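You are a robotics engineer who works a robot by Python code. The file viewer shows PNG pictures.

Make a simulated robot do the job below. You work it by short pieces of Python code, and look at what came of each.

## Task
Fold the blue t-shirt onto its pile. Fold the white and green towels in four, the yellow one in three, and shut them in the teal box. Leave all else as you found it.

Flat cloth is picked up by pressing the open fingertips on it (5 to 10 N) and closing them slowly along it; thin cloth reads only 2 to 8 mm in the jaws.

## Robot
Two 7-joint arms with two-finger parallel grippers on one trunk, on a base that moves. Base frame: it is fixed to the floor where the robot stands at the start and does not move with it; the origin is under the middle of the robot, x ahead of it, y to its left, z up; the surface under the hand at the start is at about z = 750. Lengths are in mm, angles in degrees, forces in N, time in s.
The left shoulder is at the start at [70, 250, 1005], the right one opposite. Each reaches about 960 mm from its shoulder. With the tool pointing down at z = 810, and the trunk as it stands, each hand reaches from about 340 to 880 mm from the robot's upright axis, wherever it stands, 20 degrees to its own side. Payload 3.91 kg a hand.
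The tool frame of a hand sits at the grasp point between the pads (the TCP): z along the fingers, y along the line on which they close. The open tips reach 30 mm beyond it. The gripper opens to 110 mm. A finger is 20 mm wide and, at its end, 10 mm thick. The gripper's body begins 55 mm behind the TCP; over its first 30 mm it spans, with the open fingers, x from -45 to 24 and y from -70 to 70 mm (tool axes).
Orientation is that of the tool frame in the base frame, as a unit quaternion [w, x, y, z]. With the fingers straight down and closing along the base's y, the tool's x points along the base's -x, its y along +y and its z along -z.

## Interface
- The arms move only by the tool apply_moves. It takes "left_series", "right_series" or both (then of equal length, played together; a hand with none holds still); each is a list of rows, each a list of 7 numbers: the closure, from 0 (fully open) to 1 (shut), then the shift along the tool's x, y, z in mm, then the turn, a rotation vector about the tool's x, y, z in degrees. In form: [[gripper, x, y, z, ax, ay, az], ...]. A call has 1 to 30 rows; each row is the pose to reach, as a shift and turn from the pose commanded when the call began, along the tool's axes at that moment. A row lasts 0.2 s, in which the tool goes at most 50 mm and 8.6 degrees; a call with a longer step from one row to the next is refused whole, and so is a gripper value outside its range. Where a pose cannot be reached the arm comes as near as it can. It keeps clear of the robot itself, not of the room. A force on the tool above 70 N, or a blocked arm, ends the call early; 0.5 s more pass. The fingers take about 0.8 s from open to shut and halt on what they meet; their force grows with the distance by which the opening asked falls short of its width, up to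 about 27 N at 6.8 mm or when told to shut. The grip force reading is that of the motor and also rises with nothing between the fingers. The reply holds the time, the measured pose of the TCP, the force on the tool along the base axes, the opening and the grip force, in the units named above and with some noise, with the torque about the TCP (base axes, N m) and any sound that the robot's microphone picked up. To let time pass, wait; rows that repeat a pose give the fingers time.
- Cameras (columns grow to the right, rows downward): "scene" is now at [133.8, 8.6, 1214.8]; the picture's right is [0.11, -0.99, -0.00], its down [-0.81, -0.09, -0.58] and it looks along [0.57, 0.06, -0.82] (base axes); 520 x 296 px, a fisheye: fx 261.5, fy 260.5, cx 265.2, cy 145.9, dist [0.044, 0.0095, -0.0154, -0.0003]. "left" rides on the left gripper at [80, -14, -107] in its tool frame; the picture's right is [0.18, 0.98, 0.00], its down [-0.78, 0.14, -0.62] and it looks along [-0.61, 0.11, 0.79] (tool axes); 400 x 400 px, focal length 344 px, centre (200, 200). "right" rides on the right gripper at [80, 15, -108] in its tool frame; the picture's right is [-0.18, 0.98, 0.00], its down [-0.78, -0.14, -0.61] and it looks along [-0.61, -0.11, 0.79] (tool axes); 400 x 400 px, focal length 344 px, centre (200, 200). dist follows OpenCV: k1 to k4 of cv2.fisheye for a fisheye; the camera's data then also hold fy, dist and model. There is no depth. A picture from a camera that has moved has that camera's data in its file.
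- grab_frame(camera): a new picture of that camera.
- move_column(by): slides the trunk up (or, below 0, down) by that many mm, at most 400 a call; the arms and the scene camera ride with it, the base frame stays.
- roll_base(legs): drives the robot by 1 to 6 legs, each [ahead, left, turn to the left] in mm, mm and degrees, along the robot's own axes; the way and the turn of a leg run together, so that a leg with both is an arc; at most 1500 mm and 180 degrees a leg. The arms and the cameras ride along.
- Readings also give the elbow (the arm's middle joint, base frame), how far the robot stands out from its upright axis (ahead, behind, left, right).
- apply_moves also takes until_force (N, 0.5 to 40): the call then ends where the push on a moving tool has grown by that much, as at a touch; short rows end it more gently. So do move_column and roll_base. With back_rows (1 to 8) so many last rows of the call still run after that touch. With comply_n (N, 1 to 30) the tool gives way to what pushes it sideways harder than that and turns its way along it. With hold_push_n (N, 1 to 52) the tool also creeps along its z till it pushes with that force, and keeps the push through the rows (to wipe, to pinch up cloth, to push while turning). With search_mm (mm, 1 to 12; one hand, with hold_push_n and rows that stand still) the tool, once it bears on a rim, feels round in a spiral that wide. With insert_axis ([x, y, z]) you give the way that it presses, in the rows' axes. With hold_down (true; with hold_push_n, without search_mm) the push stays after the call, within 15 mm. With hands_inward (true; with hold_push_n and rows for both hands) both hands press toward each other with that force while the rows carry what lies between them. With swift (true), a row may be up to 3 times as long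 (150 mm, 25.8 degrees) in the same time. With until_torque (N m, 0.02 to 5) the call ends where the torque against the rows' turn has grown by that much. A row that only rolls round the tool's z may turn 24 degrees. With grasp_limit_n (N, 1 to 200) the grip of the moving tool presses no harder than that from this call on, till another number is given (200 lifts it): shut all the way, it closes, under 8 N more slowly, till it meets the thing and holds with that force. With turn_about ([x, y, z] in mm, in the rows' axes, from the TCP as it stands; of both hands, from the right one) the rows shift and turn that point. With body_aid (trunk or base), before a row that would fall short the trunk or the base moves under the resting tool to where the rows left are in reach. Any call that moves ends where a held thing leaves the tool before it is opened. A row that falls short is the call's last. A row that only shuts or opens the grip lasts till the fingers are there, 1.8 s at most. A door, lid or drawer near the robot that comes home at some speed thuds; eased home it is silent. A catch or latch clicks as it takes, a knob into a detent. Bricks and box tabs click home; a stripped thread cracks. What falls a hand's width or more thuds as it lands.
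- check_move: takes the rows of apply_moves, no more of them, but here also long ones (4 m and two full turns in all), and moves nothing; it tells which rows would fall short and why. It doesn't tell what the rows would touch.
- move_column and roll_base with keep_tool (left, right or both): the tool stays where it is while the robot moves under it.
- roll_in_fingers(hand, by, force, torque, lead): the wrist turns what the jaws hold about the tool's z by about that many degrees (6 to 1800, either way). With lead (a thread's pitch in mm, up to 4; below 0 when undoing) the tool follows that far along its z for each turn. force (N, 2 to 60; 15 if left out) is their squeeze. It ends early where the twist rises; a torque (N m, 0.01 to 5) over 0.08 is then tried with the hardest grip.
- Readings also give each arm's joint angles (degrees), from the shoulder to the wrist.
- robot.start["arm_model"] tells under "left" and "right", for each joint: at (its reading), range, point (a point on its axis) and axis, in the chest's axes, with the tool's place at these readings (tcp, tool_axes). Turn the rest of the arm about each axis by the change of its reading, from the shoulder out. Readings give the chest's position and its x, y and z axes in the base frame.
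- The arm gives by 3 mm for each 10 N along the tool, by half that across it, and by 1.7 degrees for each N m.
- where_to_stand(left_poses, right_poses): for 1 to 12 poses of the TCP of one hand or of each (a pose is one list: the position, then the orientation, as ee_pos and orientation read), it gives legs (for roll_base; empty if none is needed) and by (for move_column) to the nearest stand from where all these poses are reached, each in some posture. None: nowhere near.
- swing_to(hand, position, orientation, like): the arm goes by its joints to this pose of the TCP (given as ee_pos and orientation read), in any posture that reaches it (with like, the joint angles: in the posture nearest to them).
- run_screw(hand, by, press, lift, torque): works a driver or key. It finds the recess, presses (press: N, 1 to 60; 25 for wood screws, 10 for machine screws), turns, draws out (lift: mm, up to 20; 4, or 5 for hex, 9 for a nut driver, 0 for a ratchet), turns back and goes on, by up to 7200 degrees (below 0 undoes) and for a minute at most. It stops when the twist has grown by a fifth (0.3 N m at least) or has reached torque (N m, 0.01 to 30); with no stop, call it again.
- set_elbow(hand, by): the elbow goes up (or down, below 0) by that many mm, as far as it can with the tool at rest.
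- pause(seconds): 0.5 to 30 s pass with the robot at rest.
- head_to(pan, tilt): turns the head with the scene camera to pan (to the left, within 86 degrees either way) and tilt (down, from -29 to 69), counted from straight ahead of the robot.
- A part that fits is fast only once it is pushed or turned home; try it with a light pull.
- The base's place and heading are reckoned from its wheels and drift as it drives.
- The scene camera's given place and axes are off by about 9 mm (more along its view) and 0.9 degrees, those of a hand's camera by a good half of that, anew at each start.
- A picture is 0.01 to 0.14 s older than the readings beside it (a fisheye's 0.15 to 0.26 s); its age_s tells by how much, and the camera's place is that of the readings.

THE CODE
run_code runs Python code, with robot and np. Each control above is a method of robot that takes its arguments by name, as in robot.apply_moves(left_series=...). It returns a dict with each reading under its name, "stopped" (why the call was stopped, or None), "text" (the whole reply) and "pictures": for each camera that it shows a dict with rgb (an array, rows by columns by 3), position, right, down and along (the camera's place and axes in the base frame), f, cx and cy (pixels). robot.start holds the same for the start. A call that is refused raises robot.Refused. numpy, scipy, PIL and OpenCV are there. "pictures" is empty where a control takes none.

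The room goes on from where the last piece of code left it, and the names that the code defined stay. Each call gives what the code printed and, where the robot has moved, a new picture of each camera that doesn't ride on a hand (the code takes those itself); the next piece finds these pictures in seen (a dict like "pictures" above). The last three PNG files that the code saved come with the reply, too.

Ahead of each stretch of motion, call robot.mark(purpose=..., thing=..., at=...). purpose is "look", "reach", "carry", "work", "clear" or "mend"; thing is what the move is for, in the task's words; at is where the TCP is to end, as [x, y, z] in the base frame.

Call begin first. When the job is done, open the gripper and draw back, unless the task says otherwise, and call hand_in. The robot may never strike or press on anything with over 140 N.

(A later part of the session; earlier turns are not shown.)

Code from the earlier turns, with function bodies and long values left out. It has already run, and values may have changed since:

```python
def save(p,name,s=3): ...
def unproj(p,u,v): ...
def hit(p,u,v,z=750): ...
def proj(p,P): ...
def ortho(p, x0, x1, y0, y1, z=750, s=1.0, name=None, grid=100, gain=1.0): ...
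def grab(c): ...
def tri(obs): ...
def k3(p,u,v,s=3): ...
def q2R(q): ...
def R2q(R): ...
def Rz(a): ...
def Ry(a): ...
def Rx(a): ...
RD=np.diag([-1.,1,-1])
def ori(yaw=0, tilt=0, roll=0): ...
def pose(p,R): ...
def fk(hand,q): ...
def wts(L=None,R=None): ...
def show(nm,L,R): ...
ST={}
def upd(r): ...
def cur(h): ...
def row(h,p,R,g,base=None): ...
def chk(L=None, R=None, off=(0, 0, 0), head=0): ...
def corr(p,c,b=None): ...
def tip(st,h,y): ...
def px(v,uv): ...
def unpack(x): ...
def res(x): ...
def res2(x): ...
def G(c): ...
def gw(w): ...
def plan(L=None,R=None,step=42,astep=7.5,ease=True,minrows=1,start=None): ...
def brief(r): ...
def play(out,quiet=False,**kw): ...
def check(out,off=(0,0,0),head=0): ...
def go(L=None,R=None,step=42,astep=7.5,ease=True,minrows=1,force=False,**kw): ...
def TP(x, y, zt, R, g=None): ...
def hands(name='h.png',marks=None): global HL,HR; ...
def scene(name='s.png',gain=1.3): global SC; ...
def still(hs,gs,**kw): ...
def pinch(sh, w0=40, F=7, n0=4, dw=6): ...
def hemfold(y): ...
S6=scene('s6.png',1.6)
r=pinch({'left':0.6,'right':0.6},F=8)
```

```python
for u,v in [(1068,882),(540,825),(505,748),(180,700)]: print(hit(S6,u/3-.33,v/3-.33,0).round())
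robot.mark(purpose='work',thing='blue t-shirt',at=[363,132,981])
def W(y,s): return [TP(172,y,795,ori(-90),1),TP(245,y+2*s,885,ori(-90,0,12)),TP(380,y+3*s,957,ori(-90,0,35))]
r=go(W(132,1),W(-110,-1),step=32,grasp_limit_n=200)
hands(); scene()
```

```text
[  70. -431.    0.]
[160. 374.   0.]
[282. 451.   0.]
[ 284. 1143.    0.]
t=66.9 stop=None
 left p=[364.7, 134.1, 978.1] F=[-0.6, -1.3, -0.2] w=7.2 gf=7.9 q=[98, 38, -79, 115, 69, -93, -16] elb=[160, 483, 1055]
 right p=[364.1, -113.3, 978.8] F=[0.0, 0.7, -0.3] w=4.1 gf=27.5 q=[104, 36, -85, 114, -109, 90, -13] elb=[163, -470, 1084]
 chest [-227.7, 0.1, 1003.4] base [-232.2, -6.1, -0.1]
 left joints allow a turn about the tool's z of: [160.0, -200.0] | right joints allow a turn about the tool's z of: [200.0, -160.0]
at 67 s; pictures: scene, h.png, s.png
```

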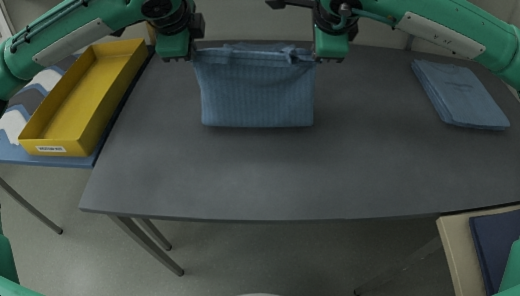

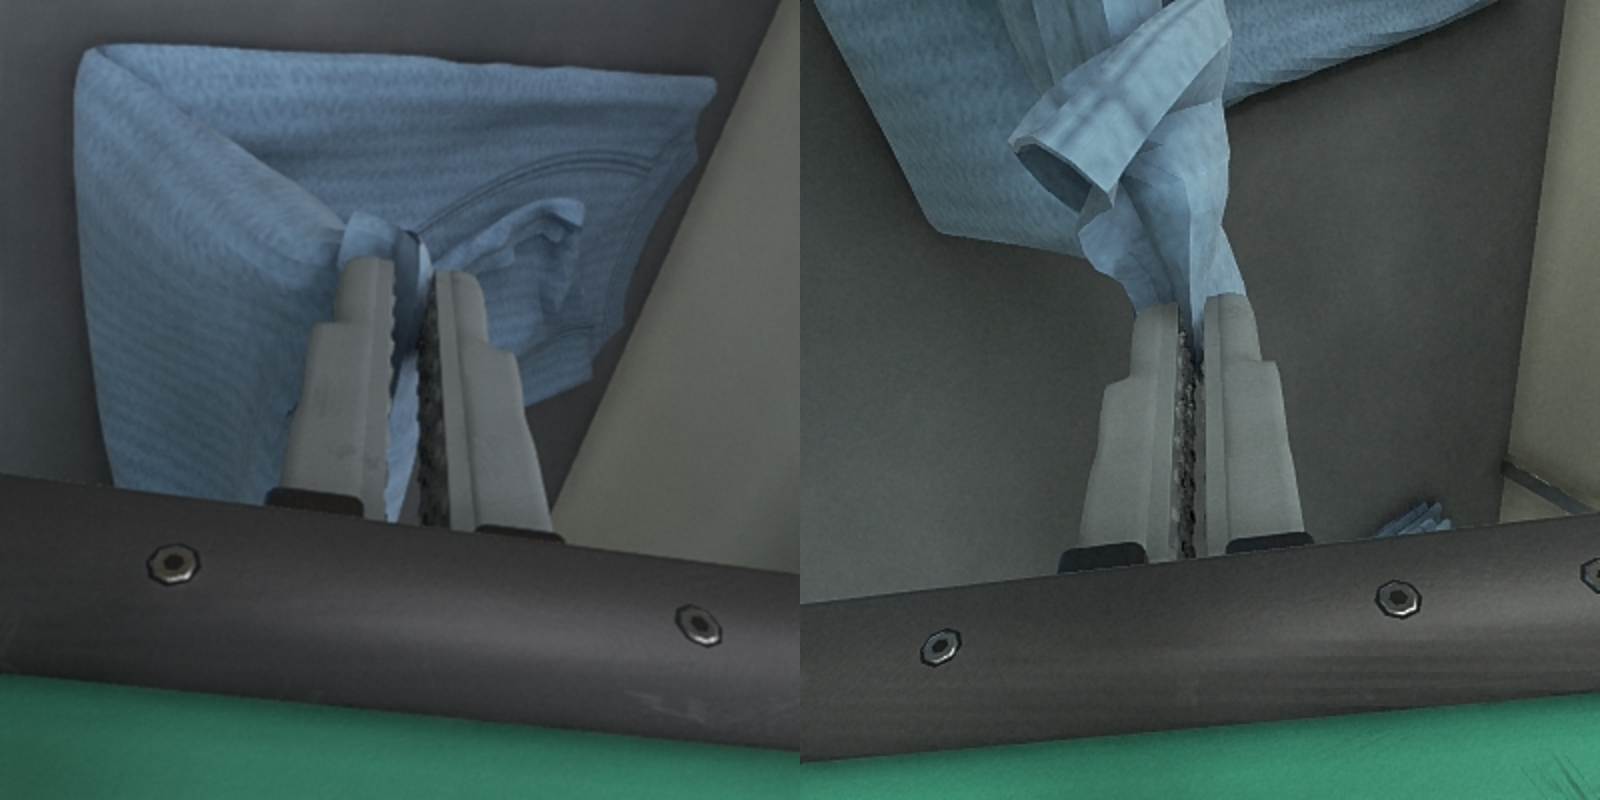

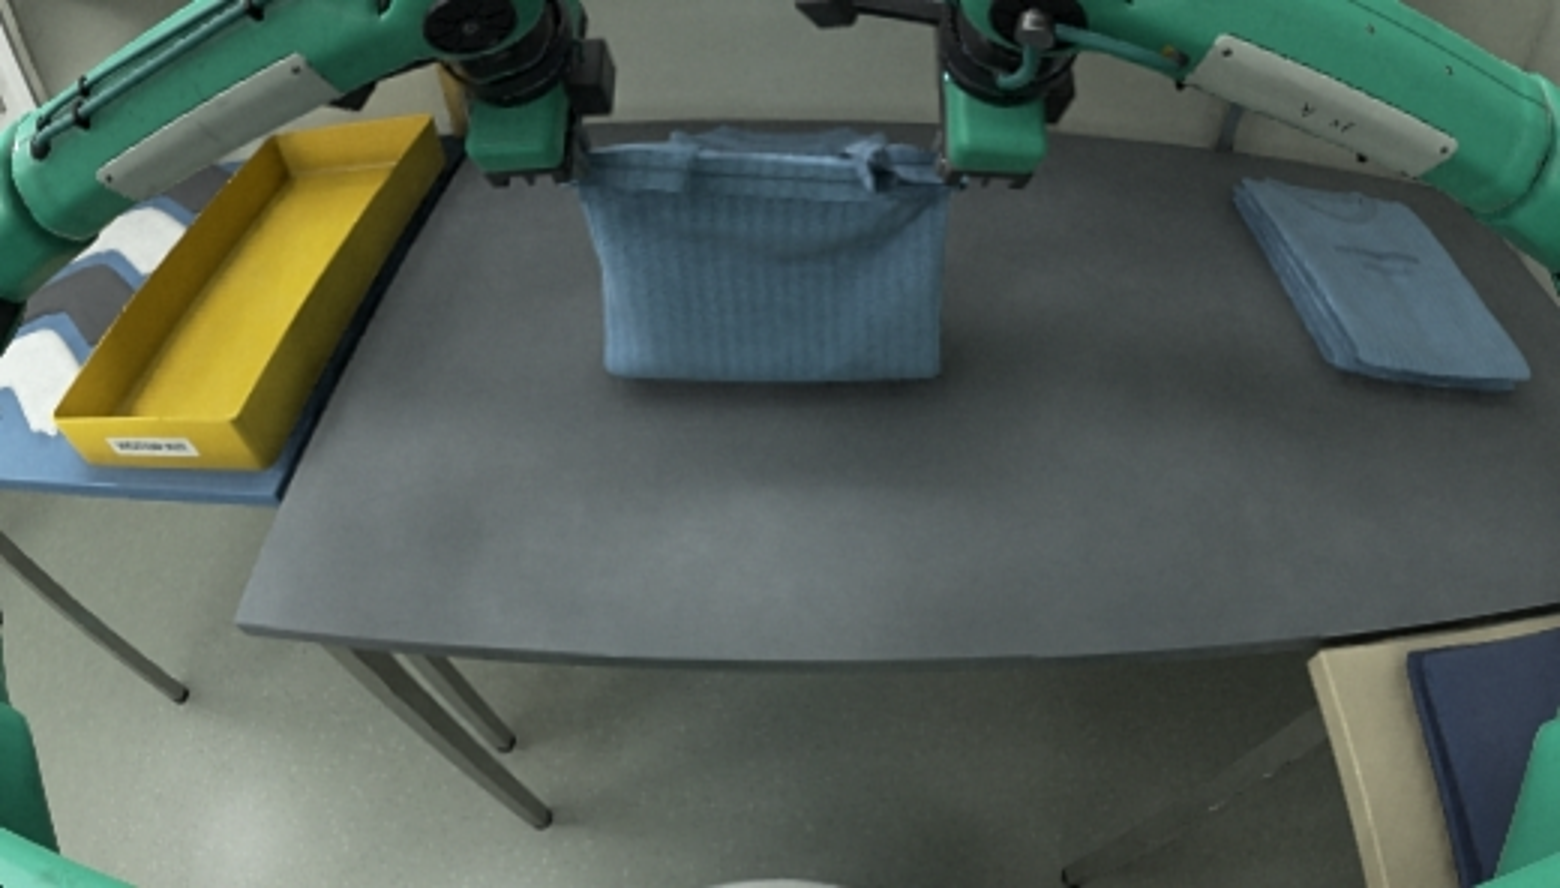

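```python
robot.mark(purpose='work',thing='blue t-shirt',at=[740,130,810])
r=upd(robot.roll_base(legs=[[205,0,0]])); brief(r)
def W(y): return [TP(675,y,875,ori(-90,0,25)),TP(745,y,786,ori(-90,0,12))]
r=go(W(128),W(-113),step=30)
hands(); scene(); ortho(SC,300,900,-400,400,z=760,name='o.png',gain=1.5,grid=50,s=1.5)
```

```text
t=69.4 stop=None
 left p=[571.9, 133.6, 977.1] F=[-0.4, -1.3, -0.3] w=7.2 gf=7.5 q=[98, 38, -79, 115, 69, -93, -16] elb=[366, 483, 1055]
 right p=[571.5, -114.4, 978.1] F=[0.1, 0.7, -0.2] w=4.1 gf=26.7 q=[104, 36, -85, 114, -109, 90, -13] elb=[369, -471, 1084]
 chest [-20.6, -0.5, 1003.3] base [-24.7, 1.5, -0.1]
t=72.4 stop=None
 left p=[739.4, 128.3, 815.8] F=[-0.3, -0.6, 0.2] w=7.2 gf=7.3 q=[87, 22, -84, 68, 76, -85, -44] elb=[423, 380, 984]
 right p=[739.1, -113.3, 815.5] F=[-0.2, 0.5, 0.6] w=4.1 gf=27.3 q=[90, 20, -89, 67, -100, 82, -42] elb=[427, -370, 1002]
 chest [-20.3, -0.5, 1003.8] base [-24.9, 1.5, -0.1]
 left joints allow a turn about the tool's z of: [120.0, -220.0] | right joints allow a turn about the tool's z of: [220.0, -130.0]
at 73 s; pictures: scene, h.png, s.png, o.png
```

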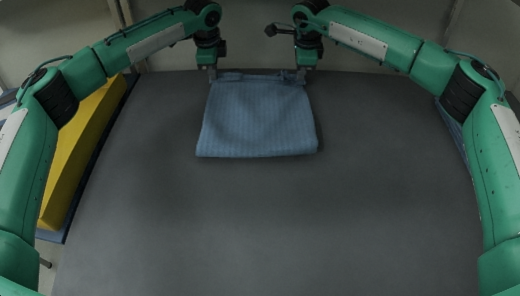

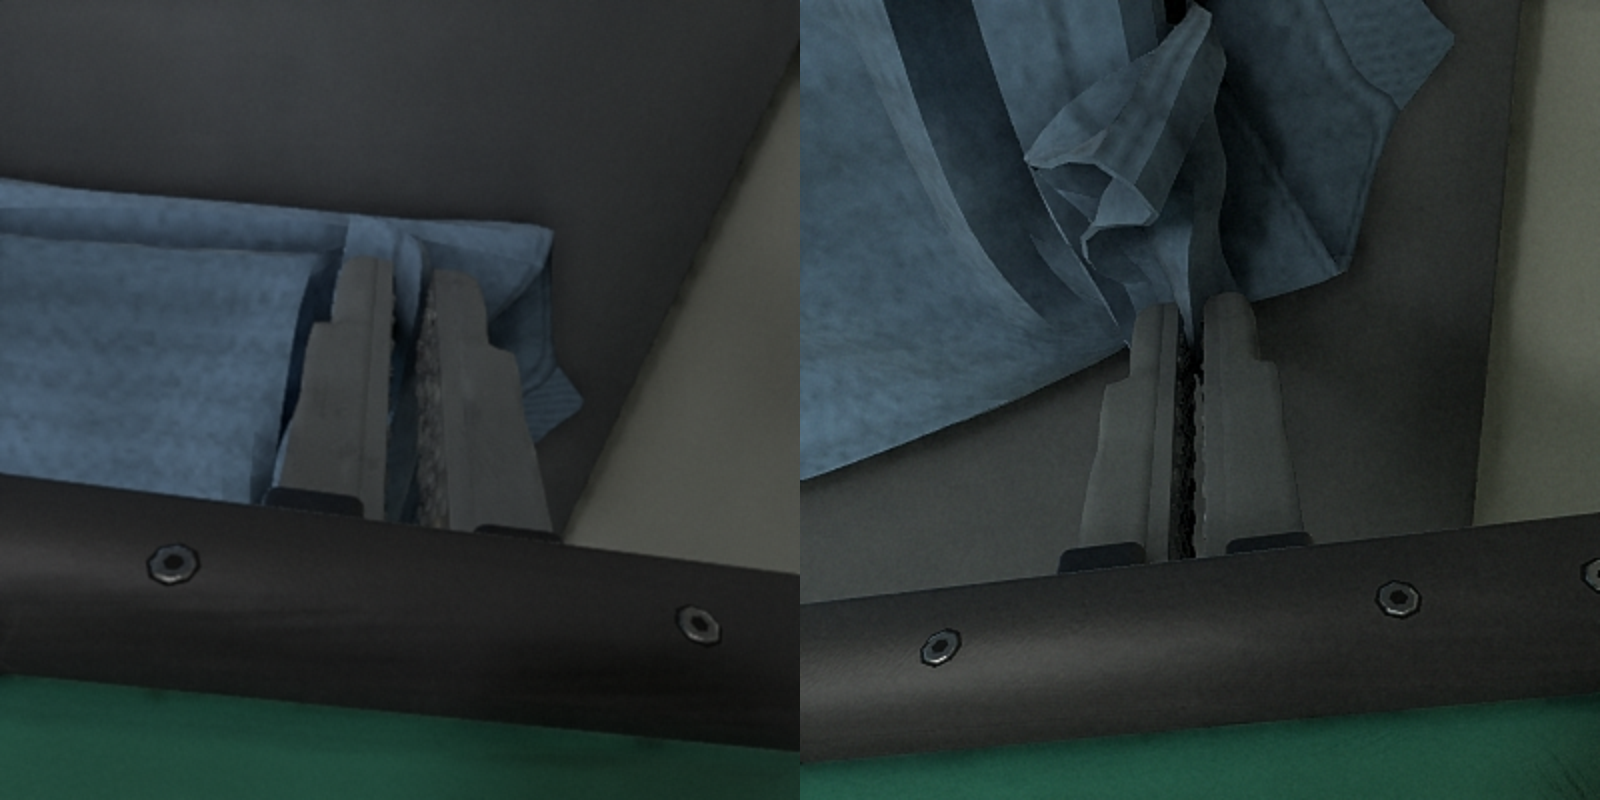

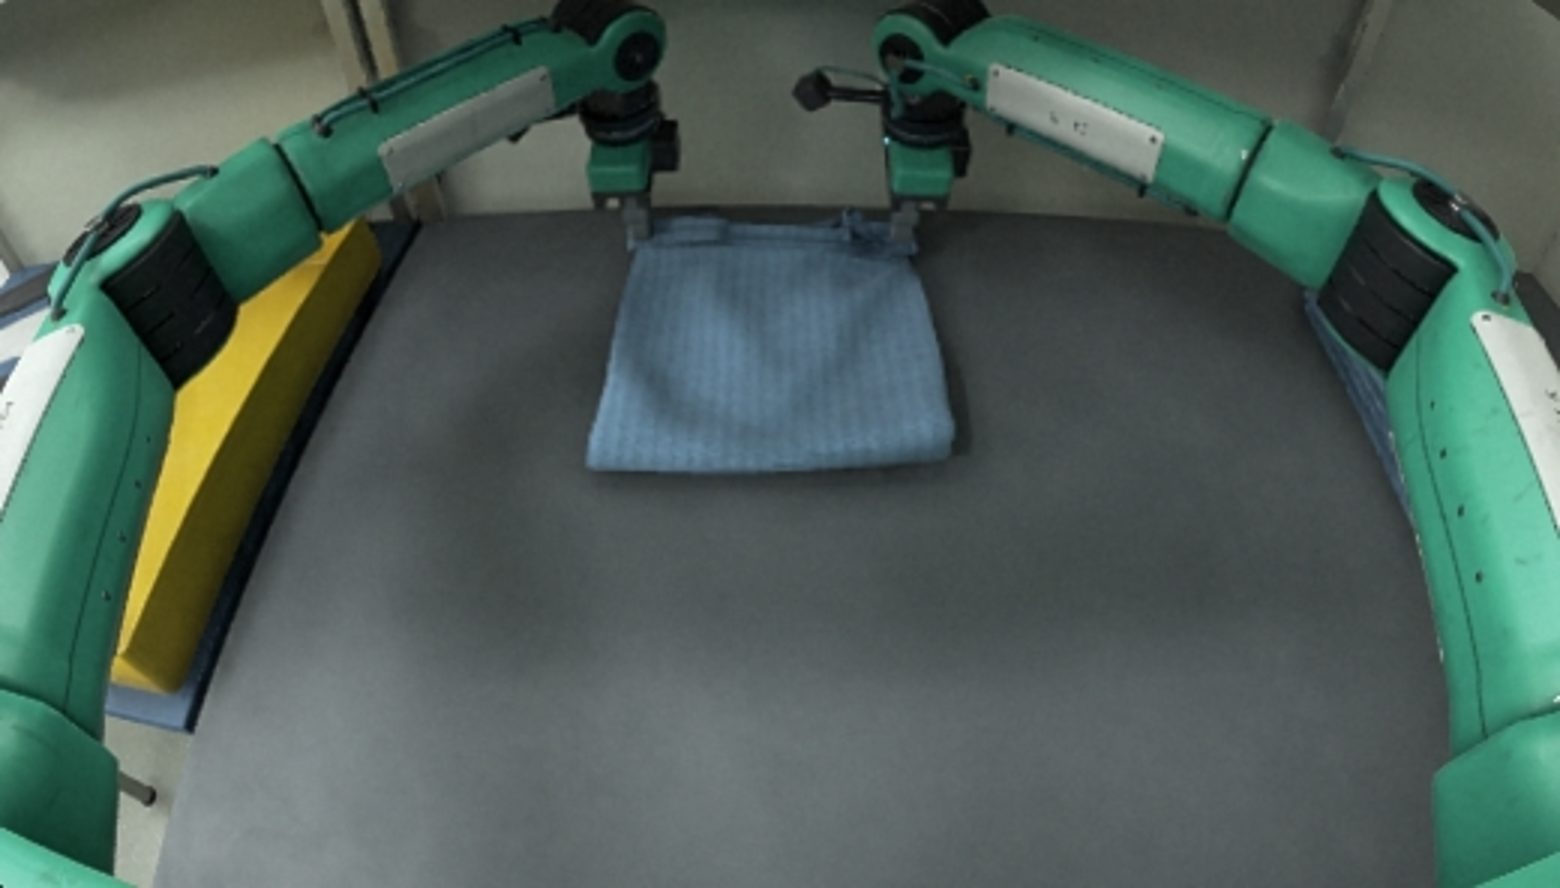

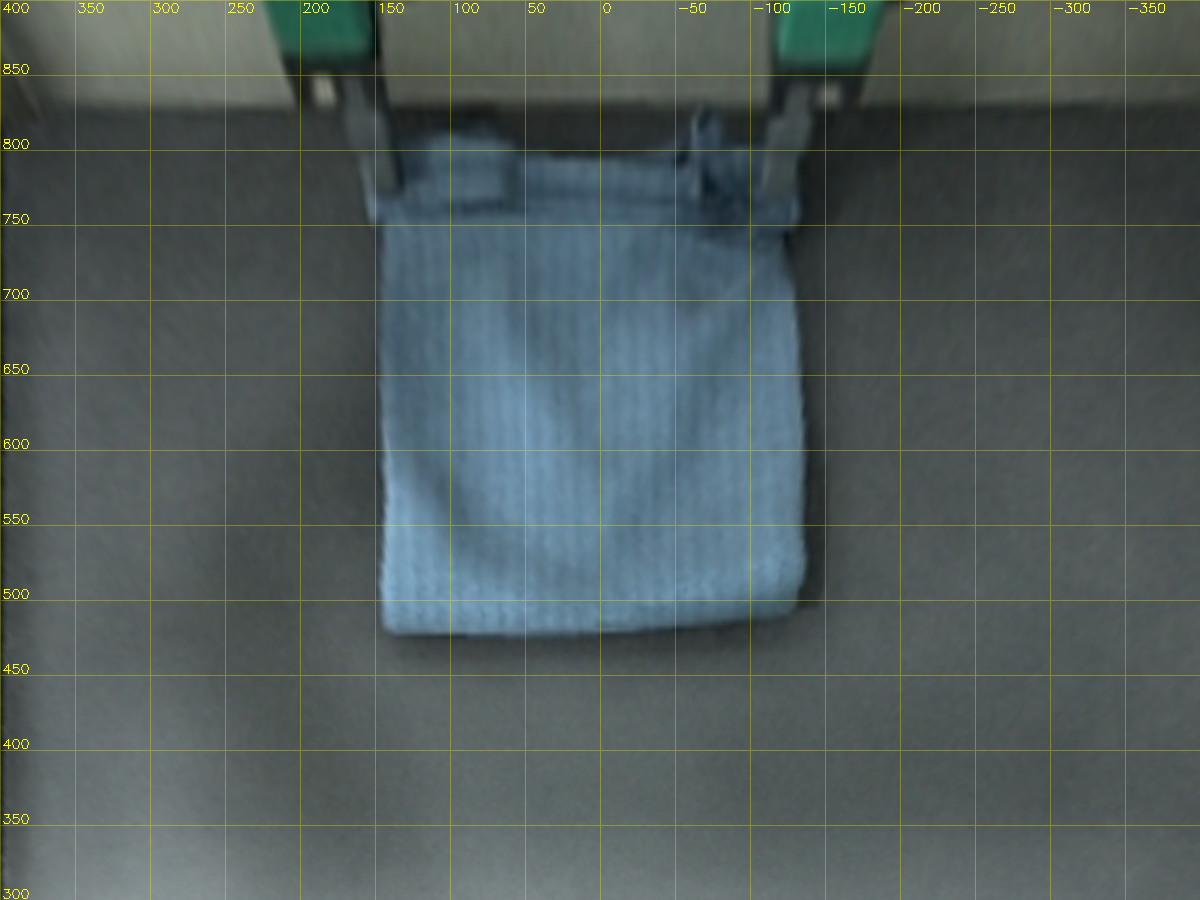

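```python
robot.mark(purpose='clear',thing='blue t-shirt',at=[760,128,850])
def W(y): return [TP(742,y,783,ori(-90,0,15),gw(46))]
r=go(W(127),W(-110),step=20,minrows=3,quiet=True)
def W(y): return [TP(760,y,780,ori(-90,0,20)),TP(802,y,784,ori(-90,0,28)),TP(795,y,830,ori(-90,0,28))]
r=go(W(125),W(-106),step=20)
hands(); scene(); ortho(SC,300,900,-400,400,z=765,name='o.png',gain=1.5,grid=50,s=1.5)
```

```text
t=76.7 stop=None
 left p=[781.3, 124.9, 855.1] F=[-0.2, -0.1, -0.3] w=46.3 gf=0.1 q=[88, 22, -84, 70, 66, -75, -41] elb=[422, 383, 999]
 right p=[781.2, -106.0, 855.3] F=[0.2, 0.2, -0.1] w=45.6 gf=0.0 q=[92, 20, -90, 68, -110, 73, -39] elb=[427, -369, 1020]
 chest [-20.2, -0.6, 1006.8] base [-24.9, 1.5, -0.1]
 left joints allow a turn about the tool's z of: [130.0, -260.0] | right joints allow a turn about the tool's z of: [220.0, -130.0]
at 77 s; pictures: scene, h.png, s.png, o.png
```

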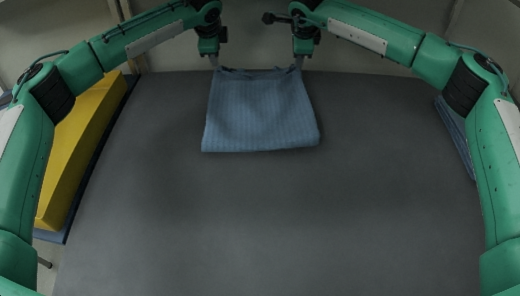

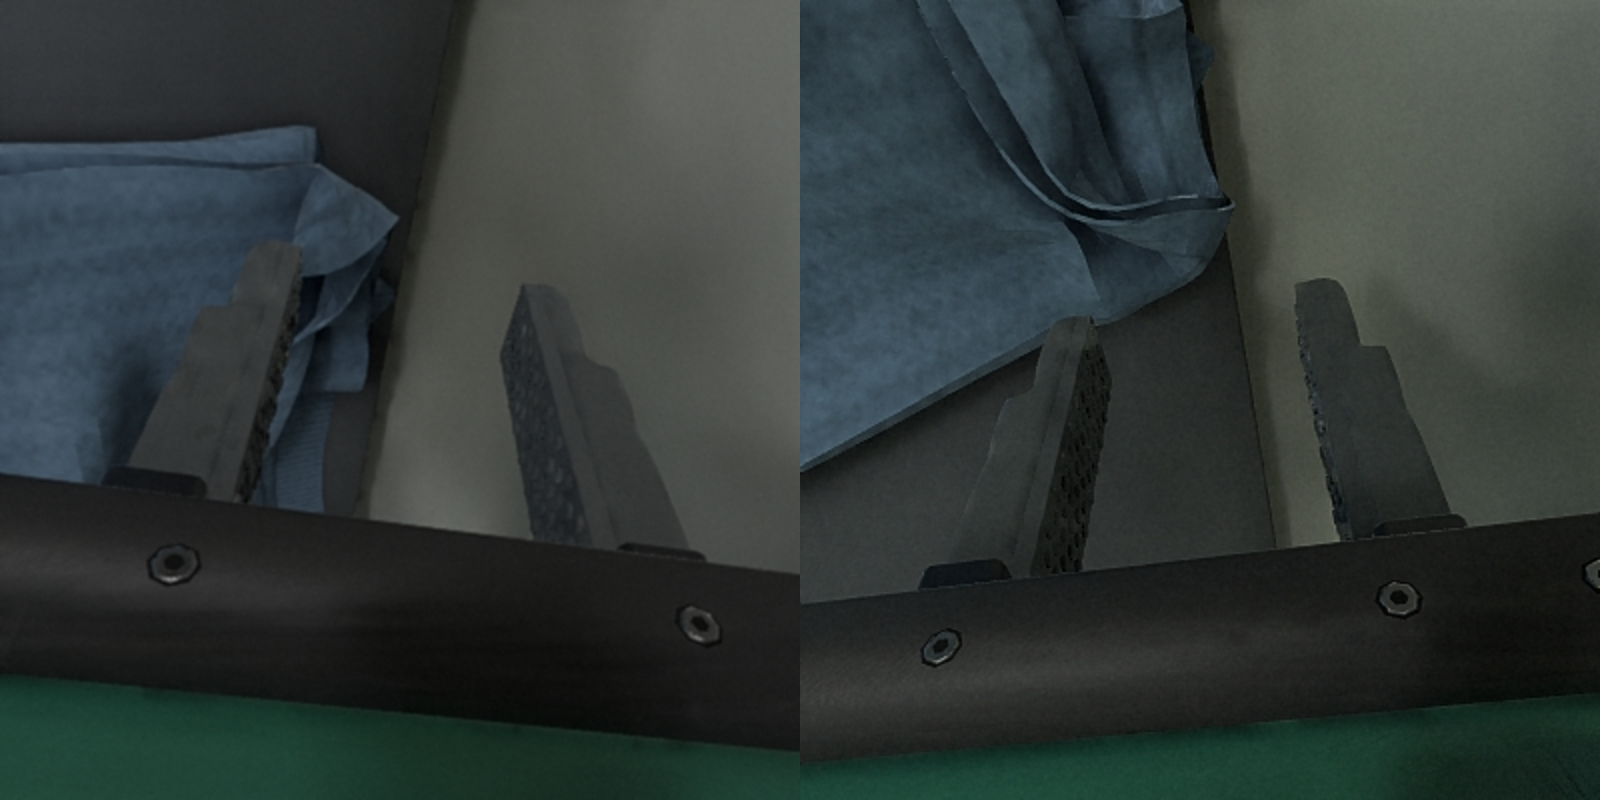

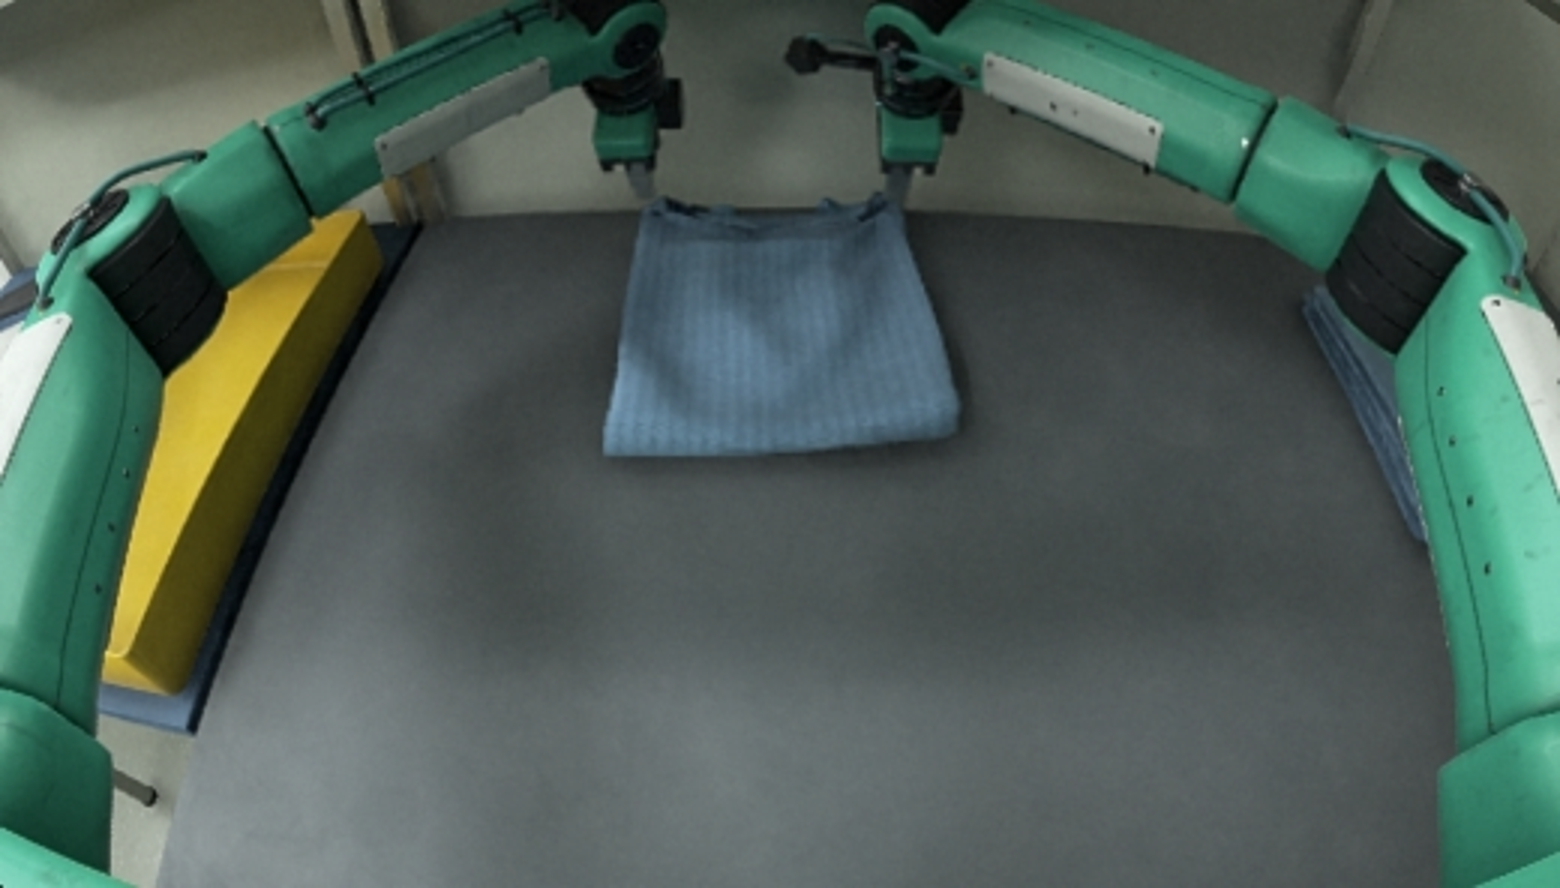

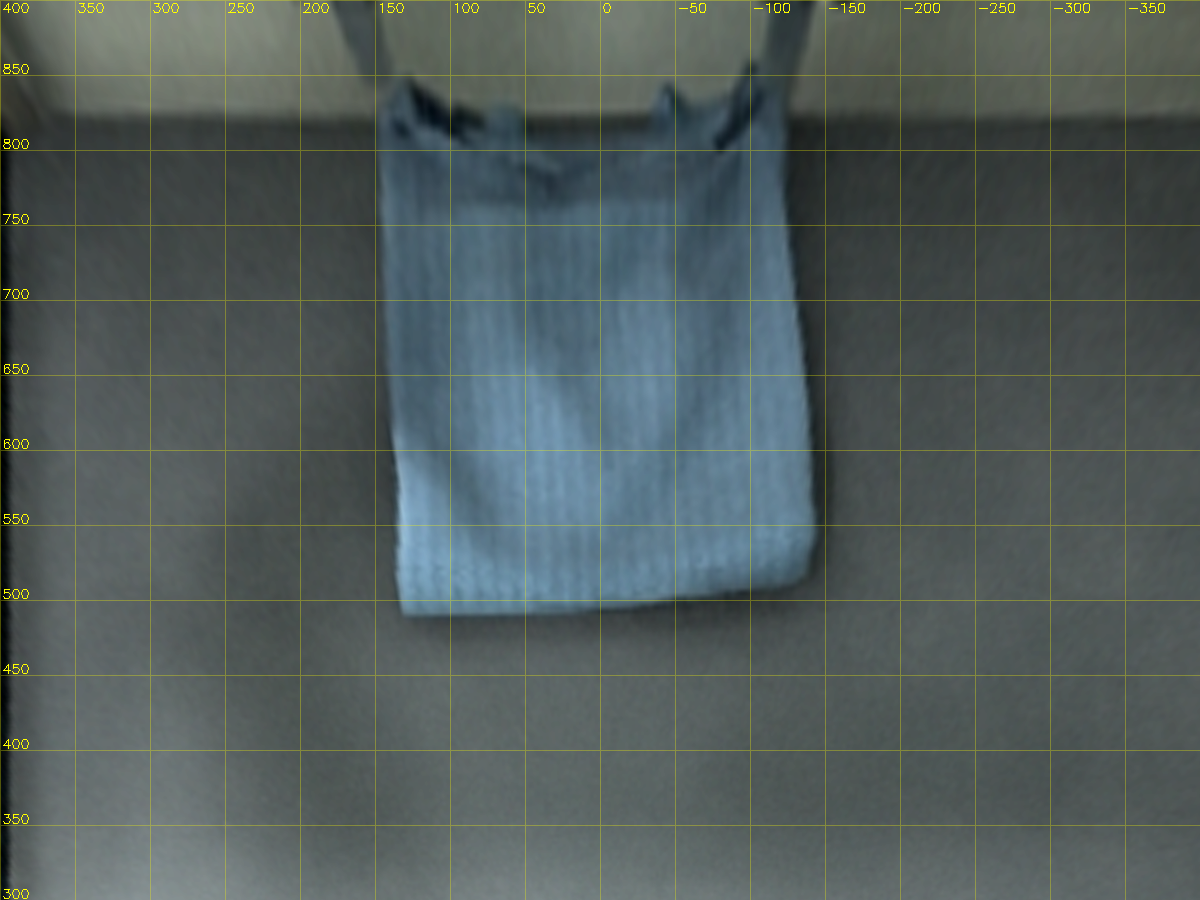

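```python
def ori2(tilt=0,roll=0,yaw=0): return Rz(yaw)@Rx(roll)@Ry(-tilt)@RD   # roll about the base's x (tips towards +y), then forward tilt about the closing axis
FL=[TP(765,118,810,ori2(10,-8)),TP(765,118,757,ori2(10,-8)),TP(755,80,830,ori2(18,0)),TP(730,-20,920,ori2(35,22)),TP(700,-150,962,ori2(42,38)),TP(675,-280,930,ori2(40,25)),TP(660,-380,880,ori2(38,10))]
FR=[TP(535,108,810,ori2(0,-8)),TP(535,108,757,ori2(0,-8)),TP(525,75,830,ori2(5,0)),TP(500,-20,920,ori2(10,15)),TP(470,-150,962,ori2(15,25)),TP(445,-280,930,ori2(18,20)),TP(430,-380,880,ori2(20,10))]
b0=np.array(ST['robot x, y, heading'])
for bx,by,th in((0,-60,-15),(0,-60,-22),(0,-90,-20),(0,-60,-30),(0,-100,-28)):
    print((bx,by,th),chk(FL,FR,(bx-b0[0],by-b0[1],0),th-b0[2]))
GL=[TP(660,-380,880,ori2(38,10)),TP(655,-560,900,ori2(38,0)),TP(650,-700,880,ori2(40,0)),TP(650,-770,830,ori2(42,0))]
GR_=[TP(430,-380,880,ori2(20,10)),TP(425,-560,900,ori2(25,0)),TP(420,-700,880,ori2(28,0)),TP(420,-770,830,ori2(32,0))]
for bx,by,th in((0,-100,-50),(0,-100,-60),(0,-100,-70),(30,-100,-55),(30,-100,-65)):
    print((bx,by,th),chk(GL,GR_,(bx-b0[0],by-b0[1],0),th-b0[2]))
```

```text
(0, -60, -15) right hand would fall short: row 1, 2 (row 1: joint 2 at its end (1 is at the shoulder); short by 41.0 mm and 8.0 degrees; another posture of the arm reaches the last pose; with body_aid the robot looks for a place from which the rows are in reach)
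(0, -60, -22) right hand would fall short: row 1, 2, 3 (row 1: joint 2 at its end (1 is at the shoulder); short by 99.0 mm and 20.0 degrees; another posture of the arm reaches the last pose; with body_aid the robot looks for a place from which the rows are in reach)
(0, -90, -20) right hand would fall short: row 1, 2, 3 (row 1: joint 2 at its end (1 is at the shoulder); short by 114.0 mm and 21.0 degrees; another posture of the arm reaches the last pose; with body_aid the robot looks for a place from which the rows are in reach)
(0, -60, -30) right hand would fall short: row 1, 2, 3, 4 (row 1: joint 2 at its end (1 is at the shoulder); short by 160.0 mm and 30.0 degrees; another posture of the arm reaches the last pose; with body_aid the robot looks for a place from which the rows are in reach)
(0, -100, -28) right hand would fall short: row 1, 2, 3, 4 (row 1: joint 2 at its end (1 is at the shoulder); short by 185.0 mm and 32.0 degrees; another posture of the arm reaches the last pose; with body_aid the robot looks for a place from which the rows are in reach)
(0, -100, -50) left hand would fall short: row 4 (row 4: the arm is stretched; short by 68.0 mm and 2.0 degrees; no clear posture reaches the last pose from here; it does with the base 200.0 mm ahead and 0.0 to the left; with body_aid the robot looks for a place from which the rows are in reach)
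right hand would fall short: row 3, 4 (row 3: joint 7 at its end (1 is at the shoulder); short by 21.0 mm and 0.0 degrees; another posture of the arm reaches the last pose; with body_aid the robot looks for a place from which the rows are in reach)
(0, -100, -60) left hand would fall short: row 4 (row 4: the arm is stretched; short by 7.0 mm and 0.0 degrees; no clear posture reaches the last pose from here; it does with the base 100.0 mm ahead and 0.0 to the left; it does with the tool turned by [-11.0, -19.0, -20.0] degrees about the base axes; with body_aid the robot looks for a place from which the rows are in reach)
right hand would fall short: row 3, 4 (row 3: joint 7 at its end (1 is at the shoulder); short by 65.0 mm and 1.0 degrees; another posture of the arm reaches the last pose; with body_aid the robot looks for a place from which the rows are in reach)
(0, -100, -70) right hand would fall short: row 3, 4 (row 3: joint 7 at its end (1 is at the shoulder); short by 113.0 mm and 4.0 degrees; the last pose is in reach with the trunk moved by 150.0 mm; with body_aid the robot looks for a place from which the rows are in reach)
(30, -100, -55) left hand would fall short: row 4 (row 4: joint 4 at its end (1 is at the shoulder); short by 23.0 mm and 0.0 degrees; no clear posture reaches the last pose from here; it does with the base 71.0 mm ahead and -71.0 to the left; it does with the tool turned by [-13.0, -18.0, -20.0] degrees about the base axes; with body_aid the robot looks for a place from which the rows are in reach)
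right hand would fall short: row 3, 4 (row 3: joint 7 at its end (1 is at the shoulder); short by 32.0 mm and 1.0 degrees; another posture of the arm reaches the last pose; with body_aid the robot looks for a place from which the rows are in reach)
(30, -100, -65) right hand would fall short: row 3, 4 (row 3: joint 7 at its end (1 is at the shoulder); short by 77.0 mm and 2.0 degrees; another posture of the arm reaches the last pose; with body_aid the robot looks for a place from which the rows are in reach)
at 77 s; pictures: scene
```

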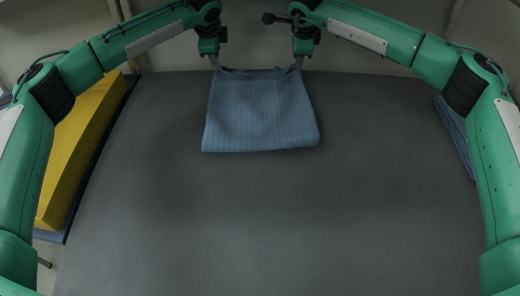

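```python
FL=[TP(720,120,850,ori(-45,8)),TP(750,118,810,ori2(10,-8)),TP(750,118,757,ori2(10,-8)),TP(742,80,830,ori2(18,0)),TP(715,-20,920,ori2(35,20)),TP(685,-140,962,ori2(45,28)),TP(660,-250,925,ori2(45,15)),TP(645,-330,875,ori2(45,0))]
FR=[TP(620,-80,860,ori(-45,0)),TP(535,108,810,ori2(0,-8)),TP(535,108,757,ori2(0,-8)),TP(528,75,830,ori2(5,0)),TP(502,-20,920,ori2(10,15)),TP(472,-140,962,ori2(15,25)),TP(447,-250,925,ori2(20,25)),TP(432,-330,875,ori2(22,22))]
print(chk(FL,FR))
GL=[TP(645,-330,875,ori2(45,0)),TP(645,-520,920,ori2(42,0)),TP(645,-660,900,ori2(42,0)),TP(645,-755,828,ori2(42,0))]
GR_=[TP(432,-330,875,ori2(22,22)),TP(432,-520,920,ori2(20,10,-8)),TP(432,-660,900,ori2(20,0,-16)),TP(432,-755,828,ori2(22,0,-20))]
for bx,by,th in((0,-100,-55),(0,-100,-60),(0,-100,-65),(10,-110,-60)):
    print((bx,by,th),chk(GL,GR_,(bx-b0[0],by-b0[1],0),th-b0[2]))
```

```text
left hand would fall short: row 7, 8 (row 7: joint 2 at its end (1 is at the shoulder); short by 11.0 mm and 1.0 degrees; no clear posture reaches the last pose from here; it does with the base 0.0 mm ahead and -100.0 to the left and the trunk moved by 150.0; with body_aid the robot looks for a place from which the rows are in reach)
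(0, -100, -55) left hand would fall short: row 4 (row 4: the arm is stretched; short by 15.0 mm and 0.0 degrees; no clear posture reaches the last pose from here; it does with the base 100.0 mm ahead and 0.0 to the left; it does with the tool turned by [-13.0, -18.0, -20.0] degrees about the base axes; with body_aid the robot looks for a place from which the rows are in reach)
(0, -100, -60) every row is in reach
(0, -100, -65) every row is in reach
(10, -110, -60) every row is in reach
at 77 s; pictures: scene
```

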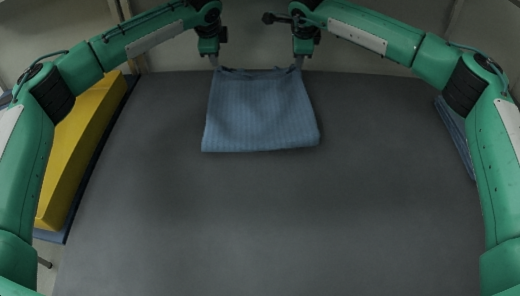

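```python
for bx,by,th in((0,-60,0),(0,-80,0),(0,-100,0),(0,-70,-4)):
    print((bx,by,th),chk(FL,FR,(bx-b0[0],by-b0[1],0),th-b0[2]))
```

```text
(0, -60, 0) every row is in reach
(0, -80, 0) every row is in reach
(0, -100, 0) every row is in reach
(0, -70, -4) every row is in reach
at 77 s; pictures: scene
```

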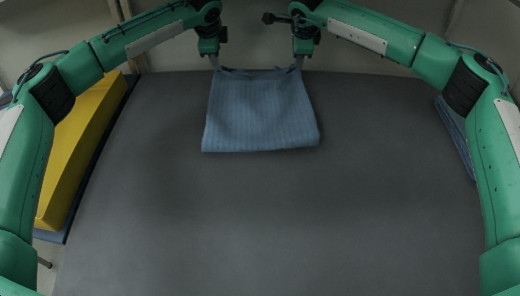

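```python
robot.mark(purpose='reach',thing='blue t-shirt',at=[720,115,865])
g=gw(56)
r=go([TP(750,150,845,ori(-65,5,15),g),TP(700,215,840,ori2(10,-4))],[TP(720,-95,850,ori(-65,3,15),g),TP(590,-30,850,ori(0,5))],quiet=True)
r=upd(robot.roll_base(legs=[[24,-100,0]])); brief(r)
hands(); scene(); ortho(SC,300,900,-400,400,z=765,name='o.png',gain=1.5,grid=50,s=1.5)
```

```text
t=82.1 stop=None
 left p=[719.0, 114.5, 869.1] F=[0.1, -0.3, 0.3] w=55.4 gf=0.2 q=[85, 35, -73, 80, 79, -93, 44] elb=[407, 363, 979]
 right p=[612.3, -131.7, 878.4] F=[0.0, 0.2, 0.0] w=55.4 gf=0.0 q=[96, 20, -88, 91, -89, 92, -110] elb=[448, -473, 1045]
 chest [3.7, -101.3, 1003.1] base [-0.8, -100.3, -0.2]
at 82 s; pictures: scene, h.png, s.png, o.png
```

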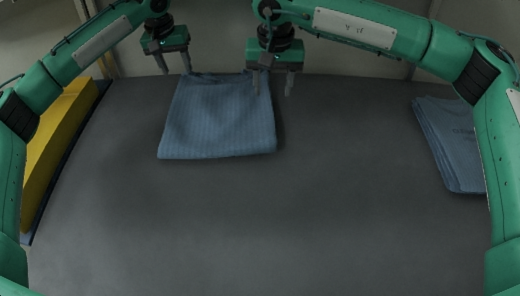

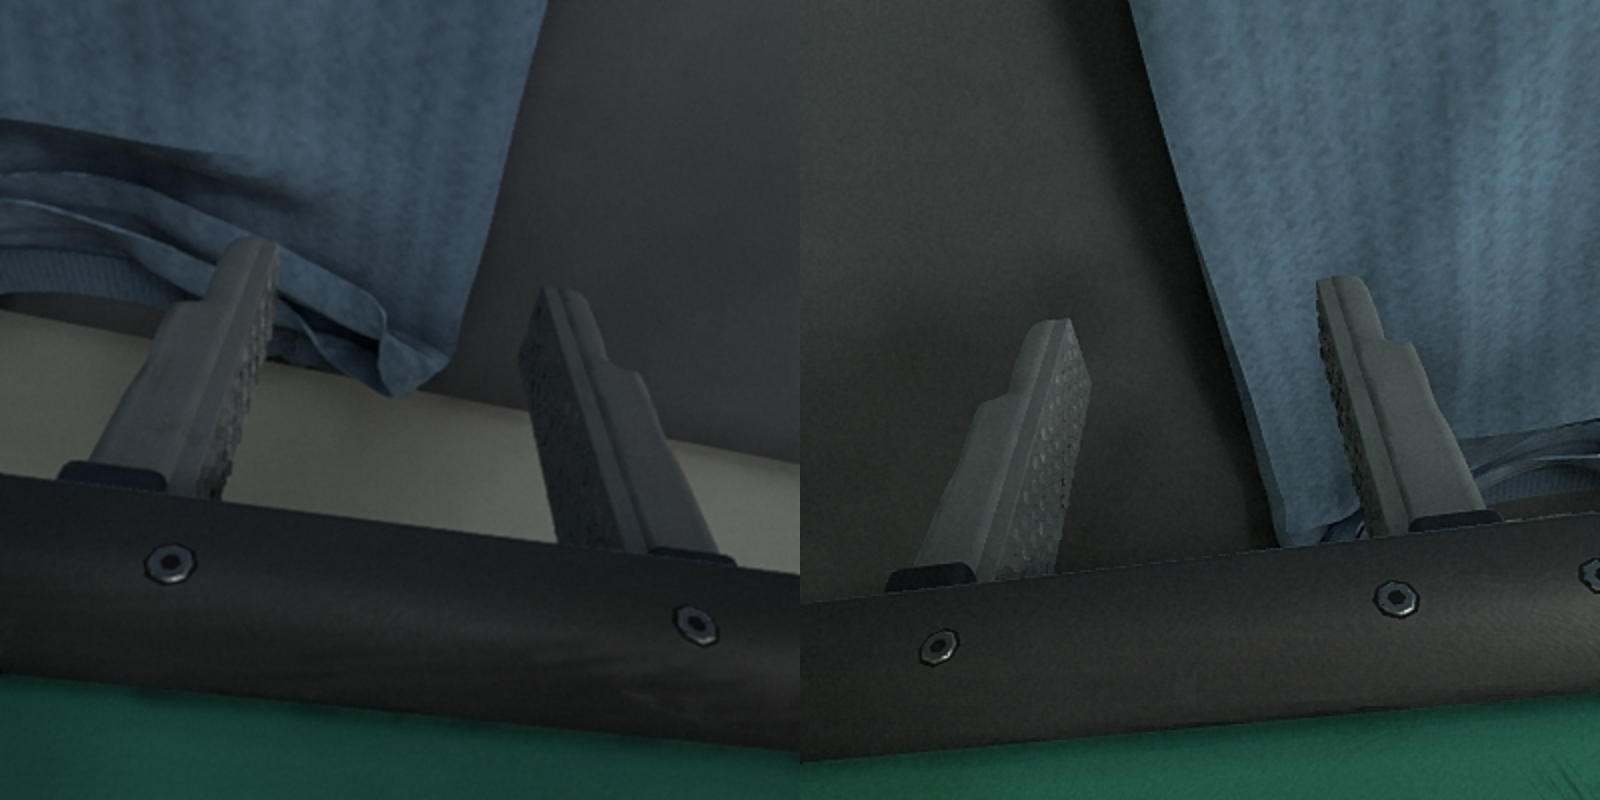

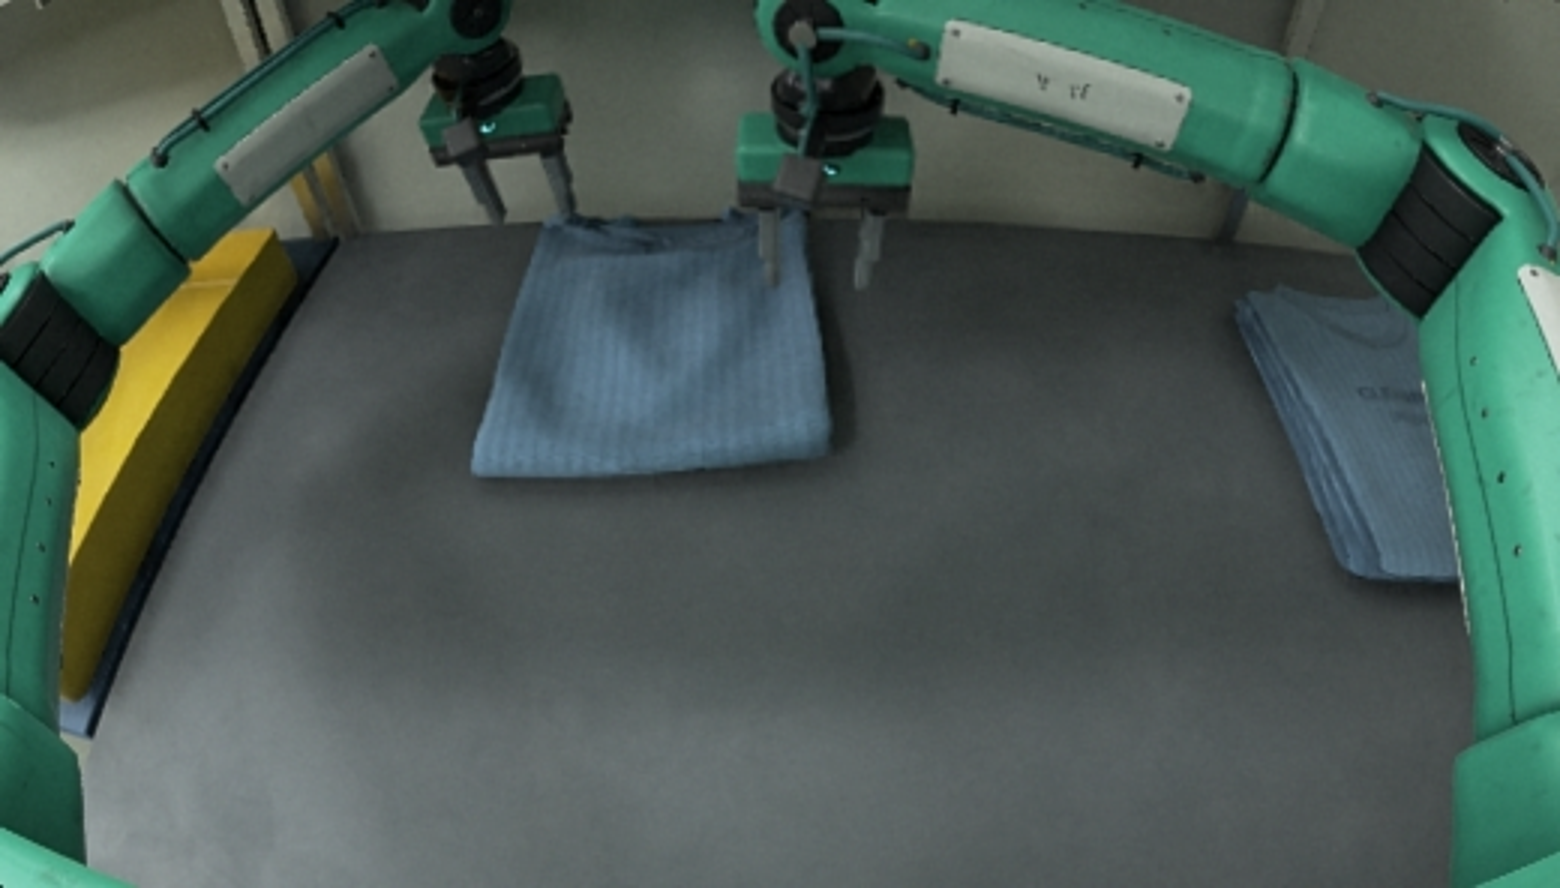

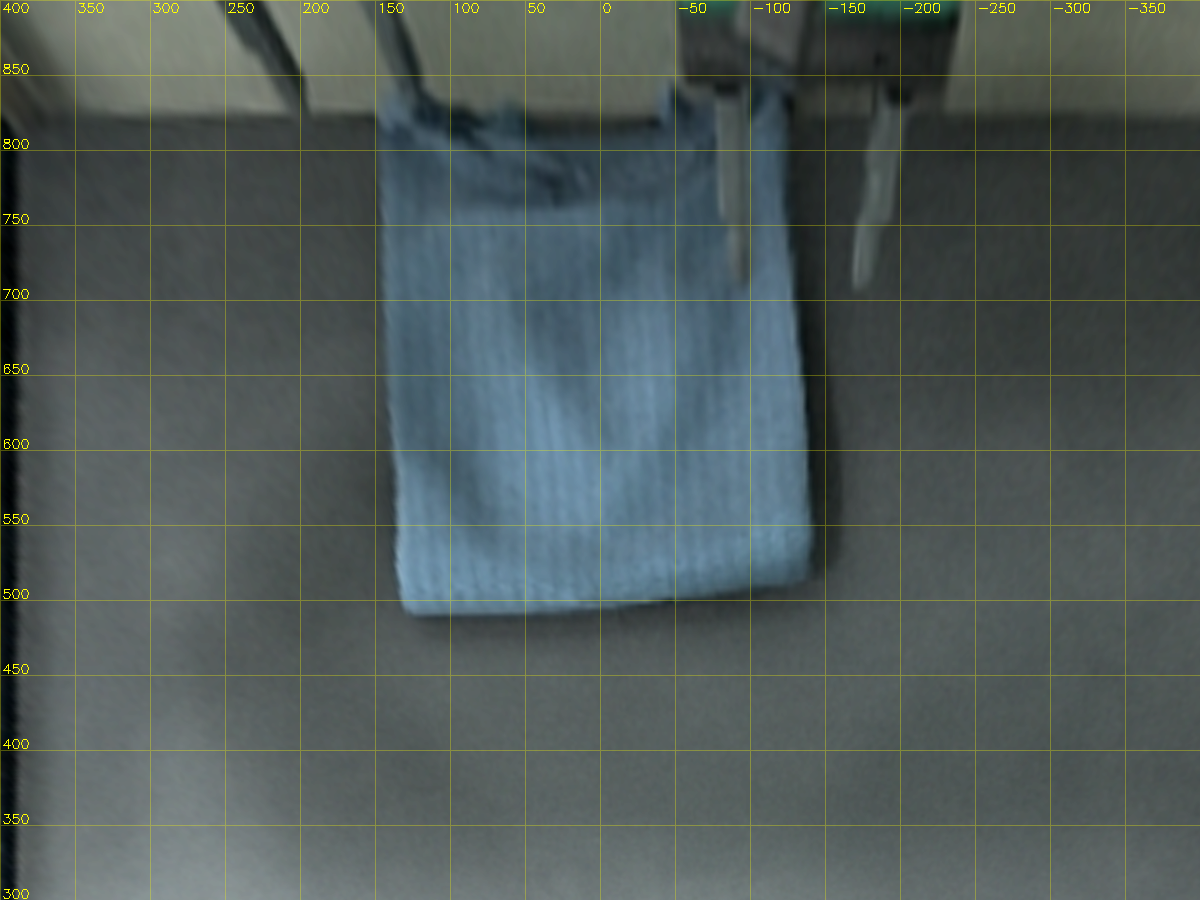

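```python
def H(p,u,v,z,s=2): return hit(p,(u+.5)/s-.5,(v+.5)/s-.5,z).round()
print('crease',H(HL,0,120,768),H(HL,250,165,768),H(HR,700,433,768))
for z in (780,795): print('hem top',z,H(HL,0,172,z),H(HL,130,178,z),H(HL,380,300,z),H(HL,0,200,z),H(HL,397,397,z))
print('left edge',H(HL,548,0,760),H(HL,505,170,760),H(HL,455,350,762))
print('collar',H(HL,0,292,755),H(HL,150,303,755),'table back',H(HL,0,310,752),H(HL,790,462,752))
print('hem mid',tri([(HL,30,85),(SC,668/3,246/3)]))
ortho(HL,650,880,-60,220,z=765,name='o.png',gain=1.8,grid=20,s=4)
```

```text
crease [747. -16. 768.] [745.  60. 768.] [756. -21. 768.]
hem top 780 [757. -13. 780.] [750.  27. 780.] [777. 107. 780.] [768. -16. 780.] [822. 120. 780.]
hem top 795 [746.  -3. 795.] [739.  34. 795.] [764. 107. 795.] [756.  -5. 795.] [806. 119. 795.]
left edge [685. 134. 760.] [733. 137. 760.] [809. 139. 762.]
collar [833. -45. 755.] [823.  17. 755.] table back [847. -50. 752.] [846. 302. 752.]
hem mid (array([753.7,   5. , 778.4]), [0.3, 0.3])
at 82 s; pictures: o.png
```

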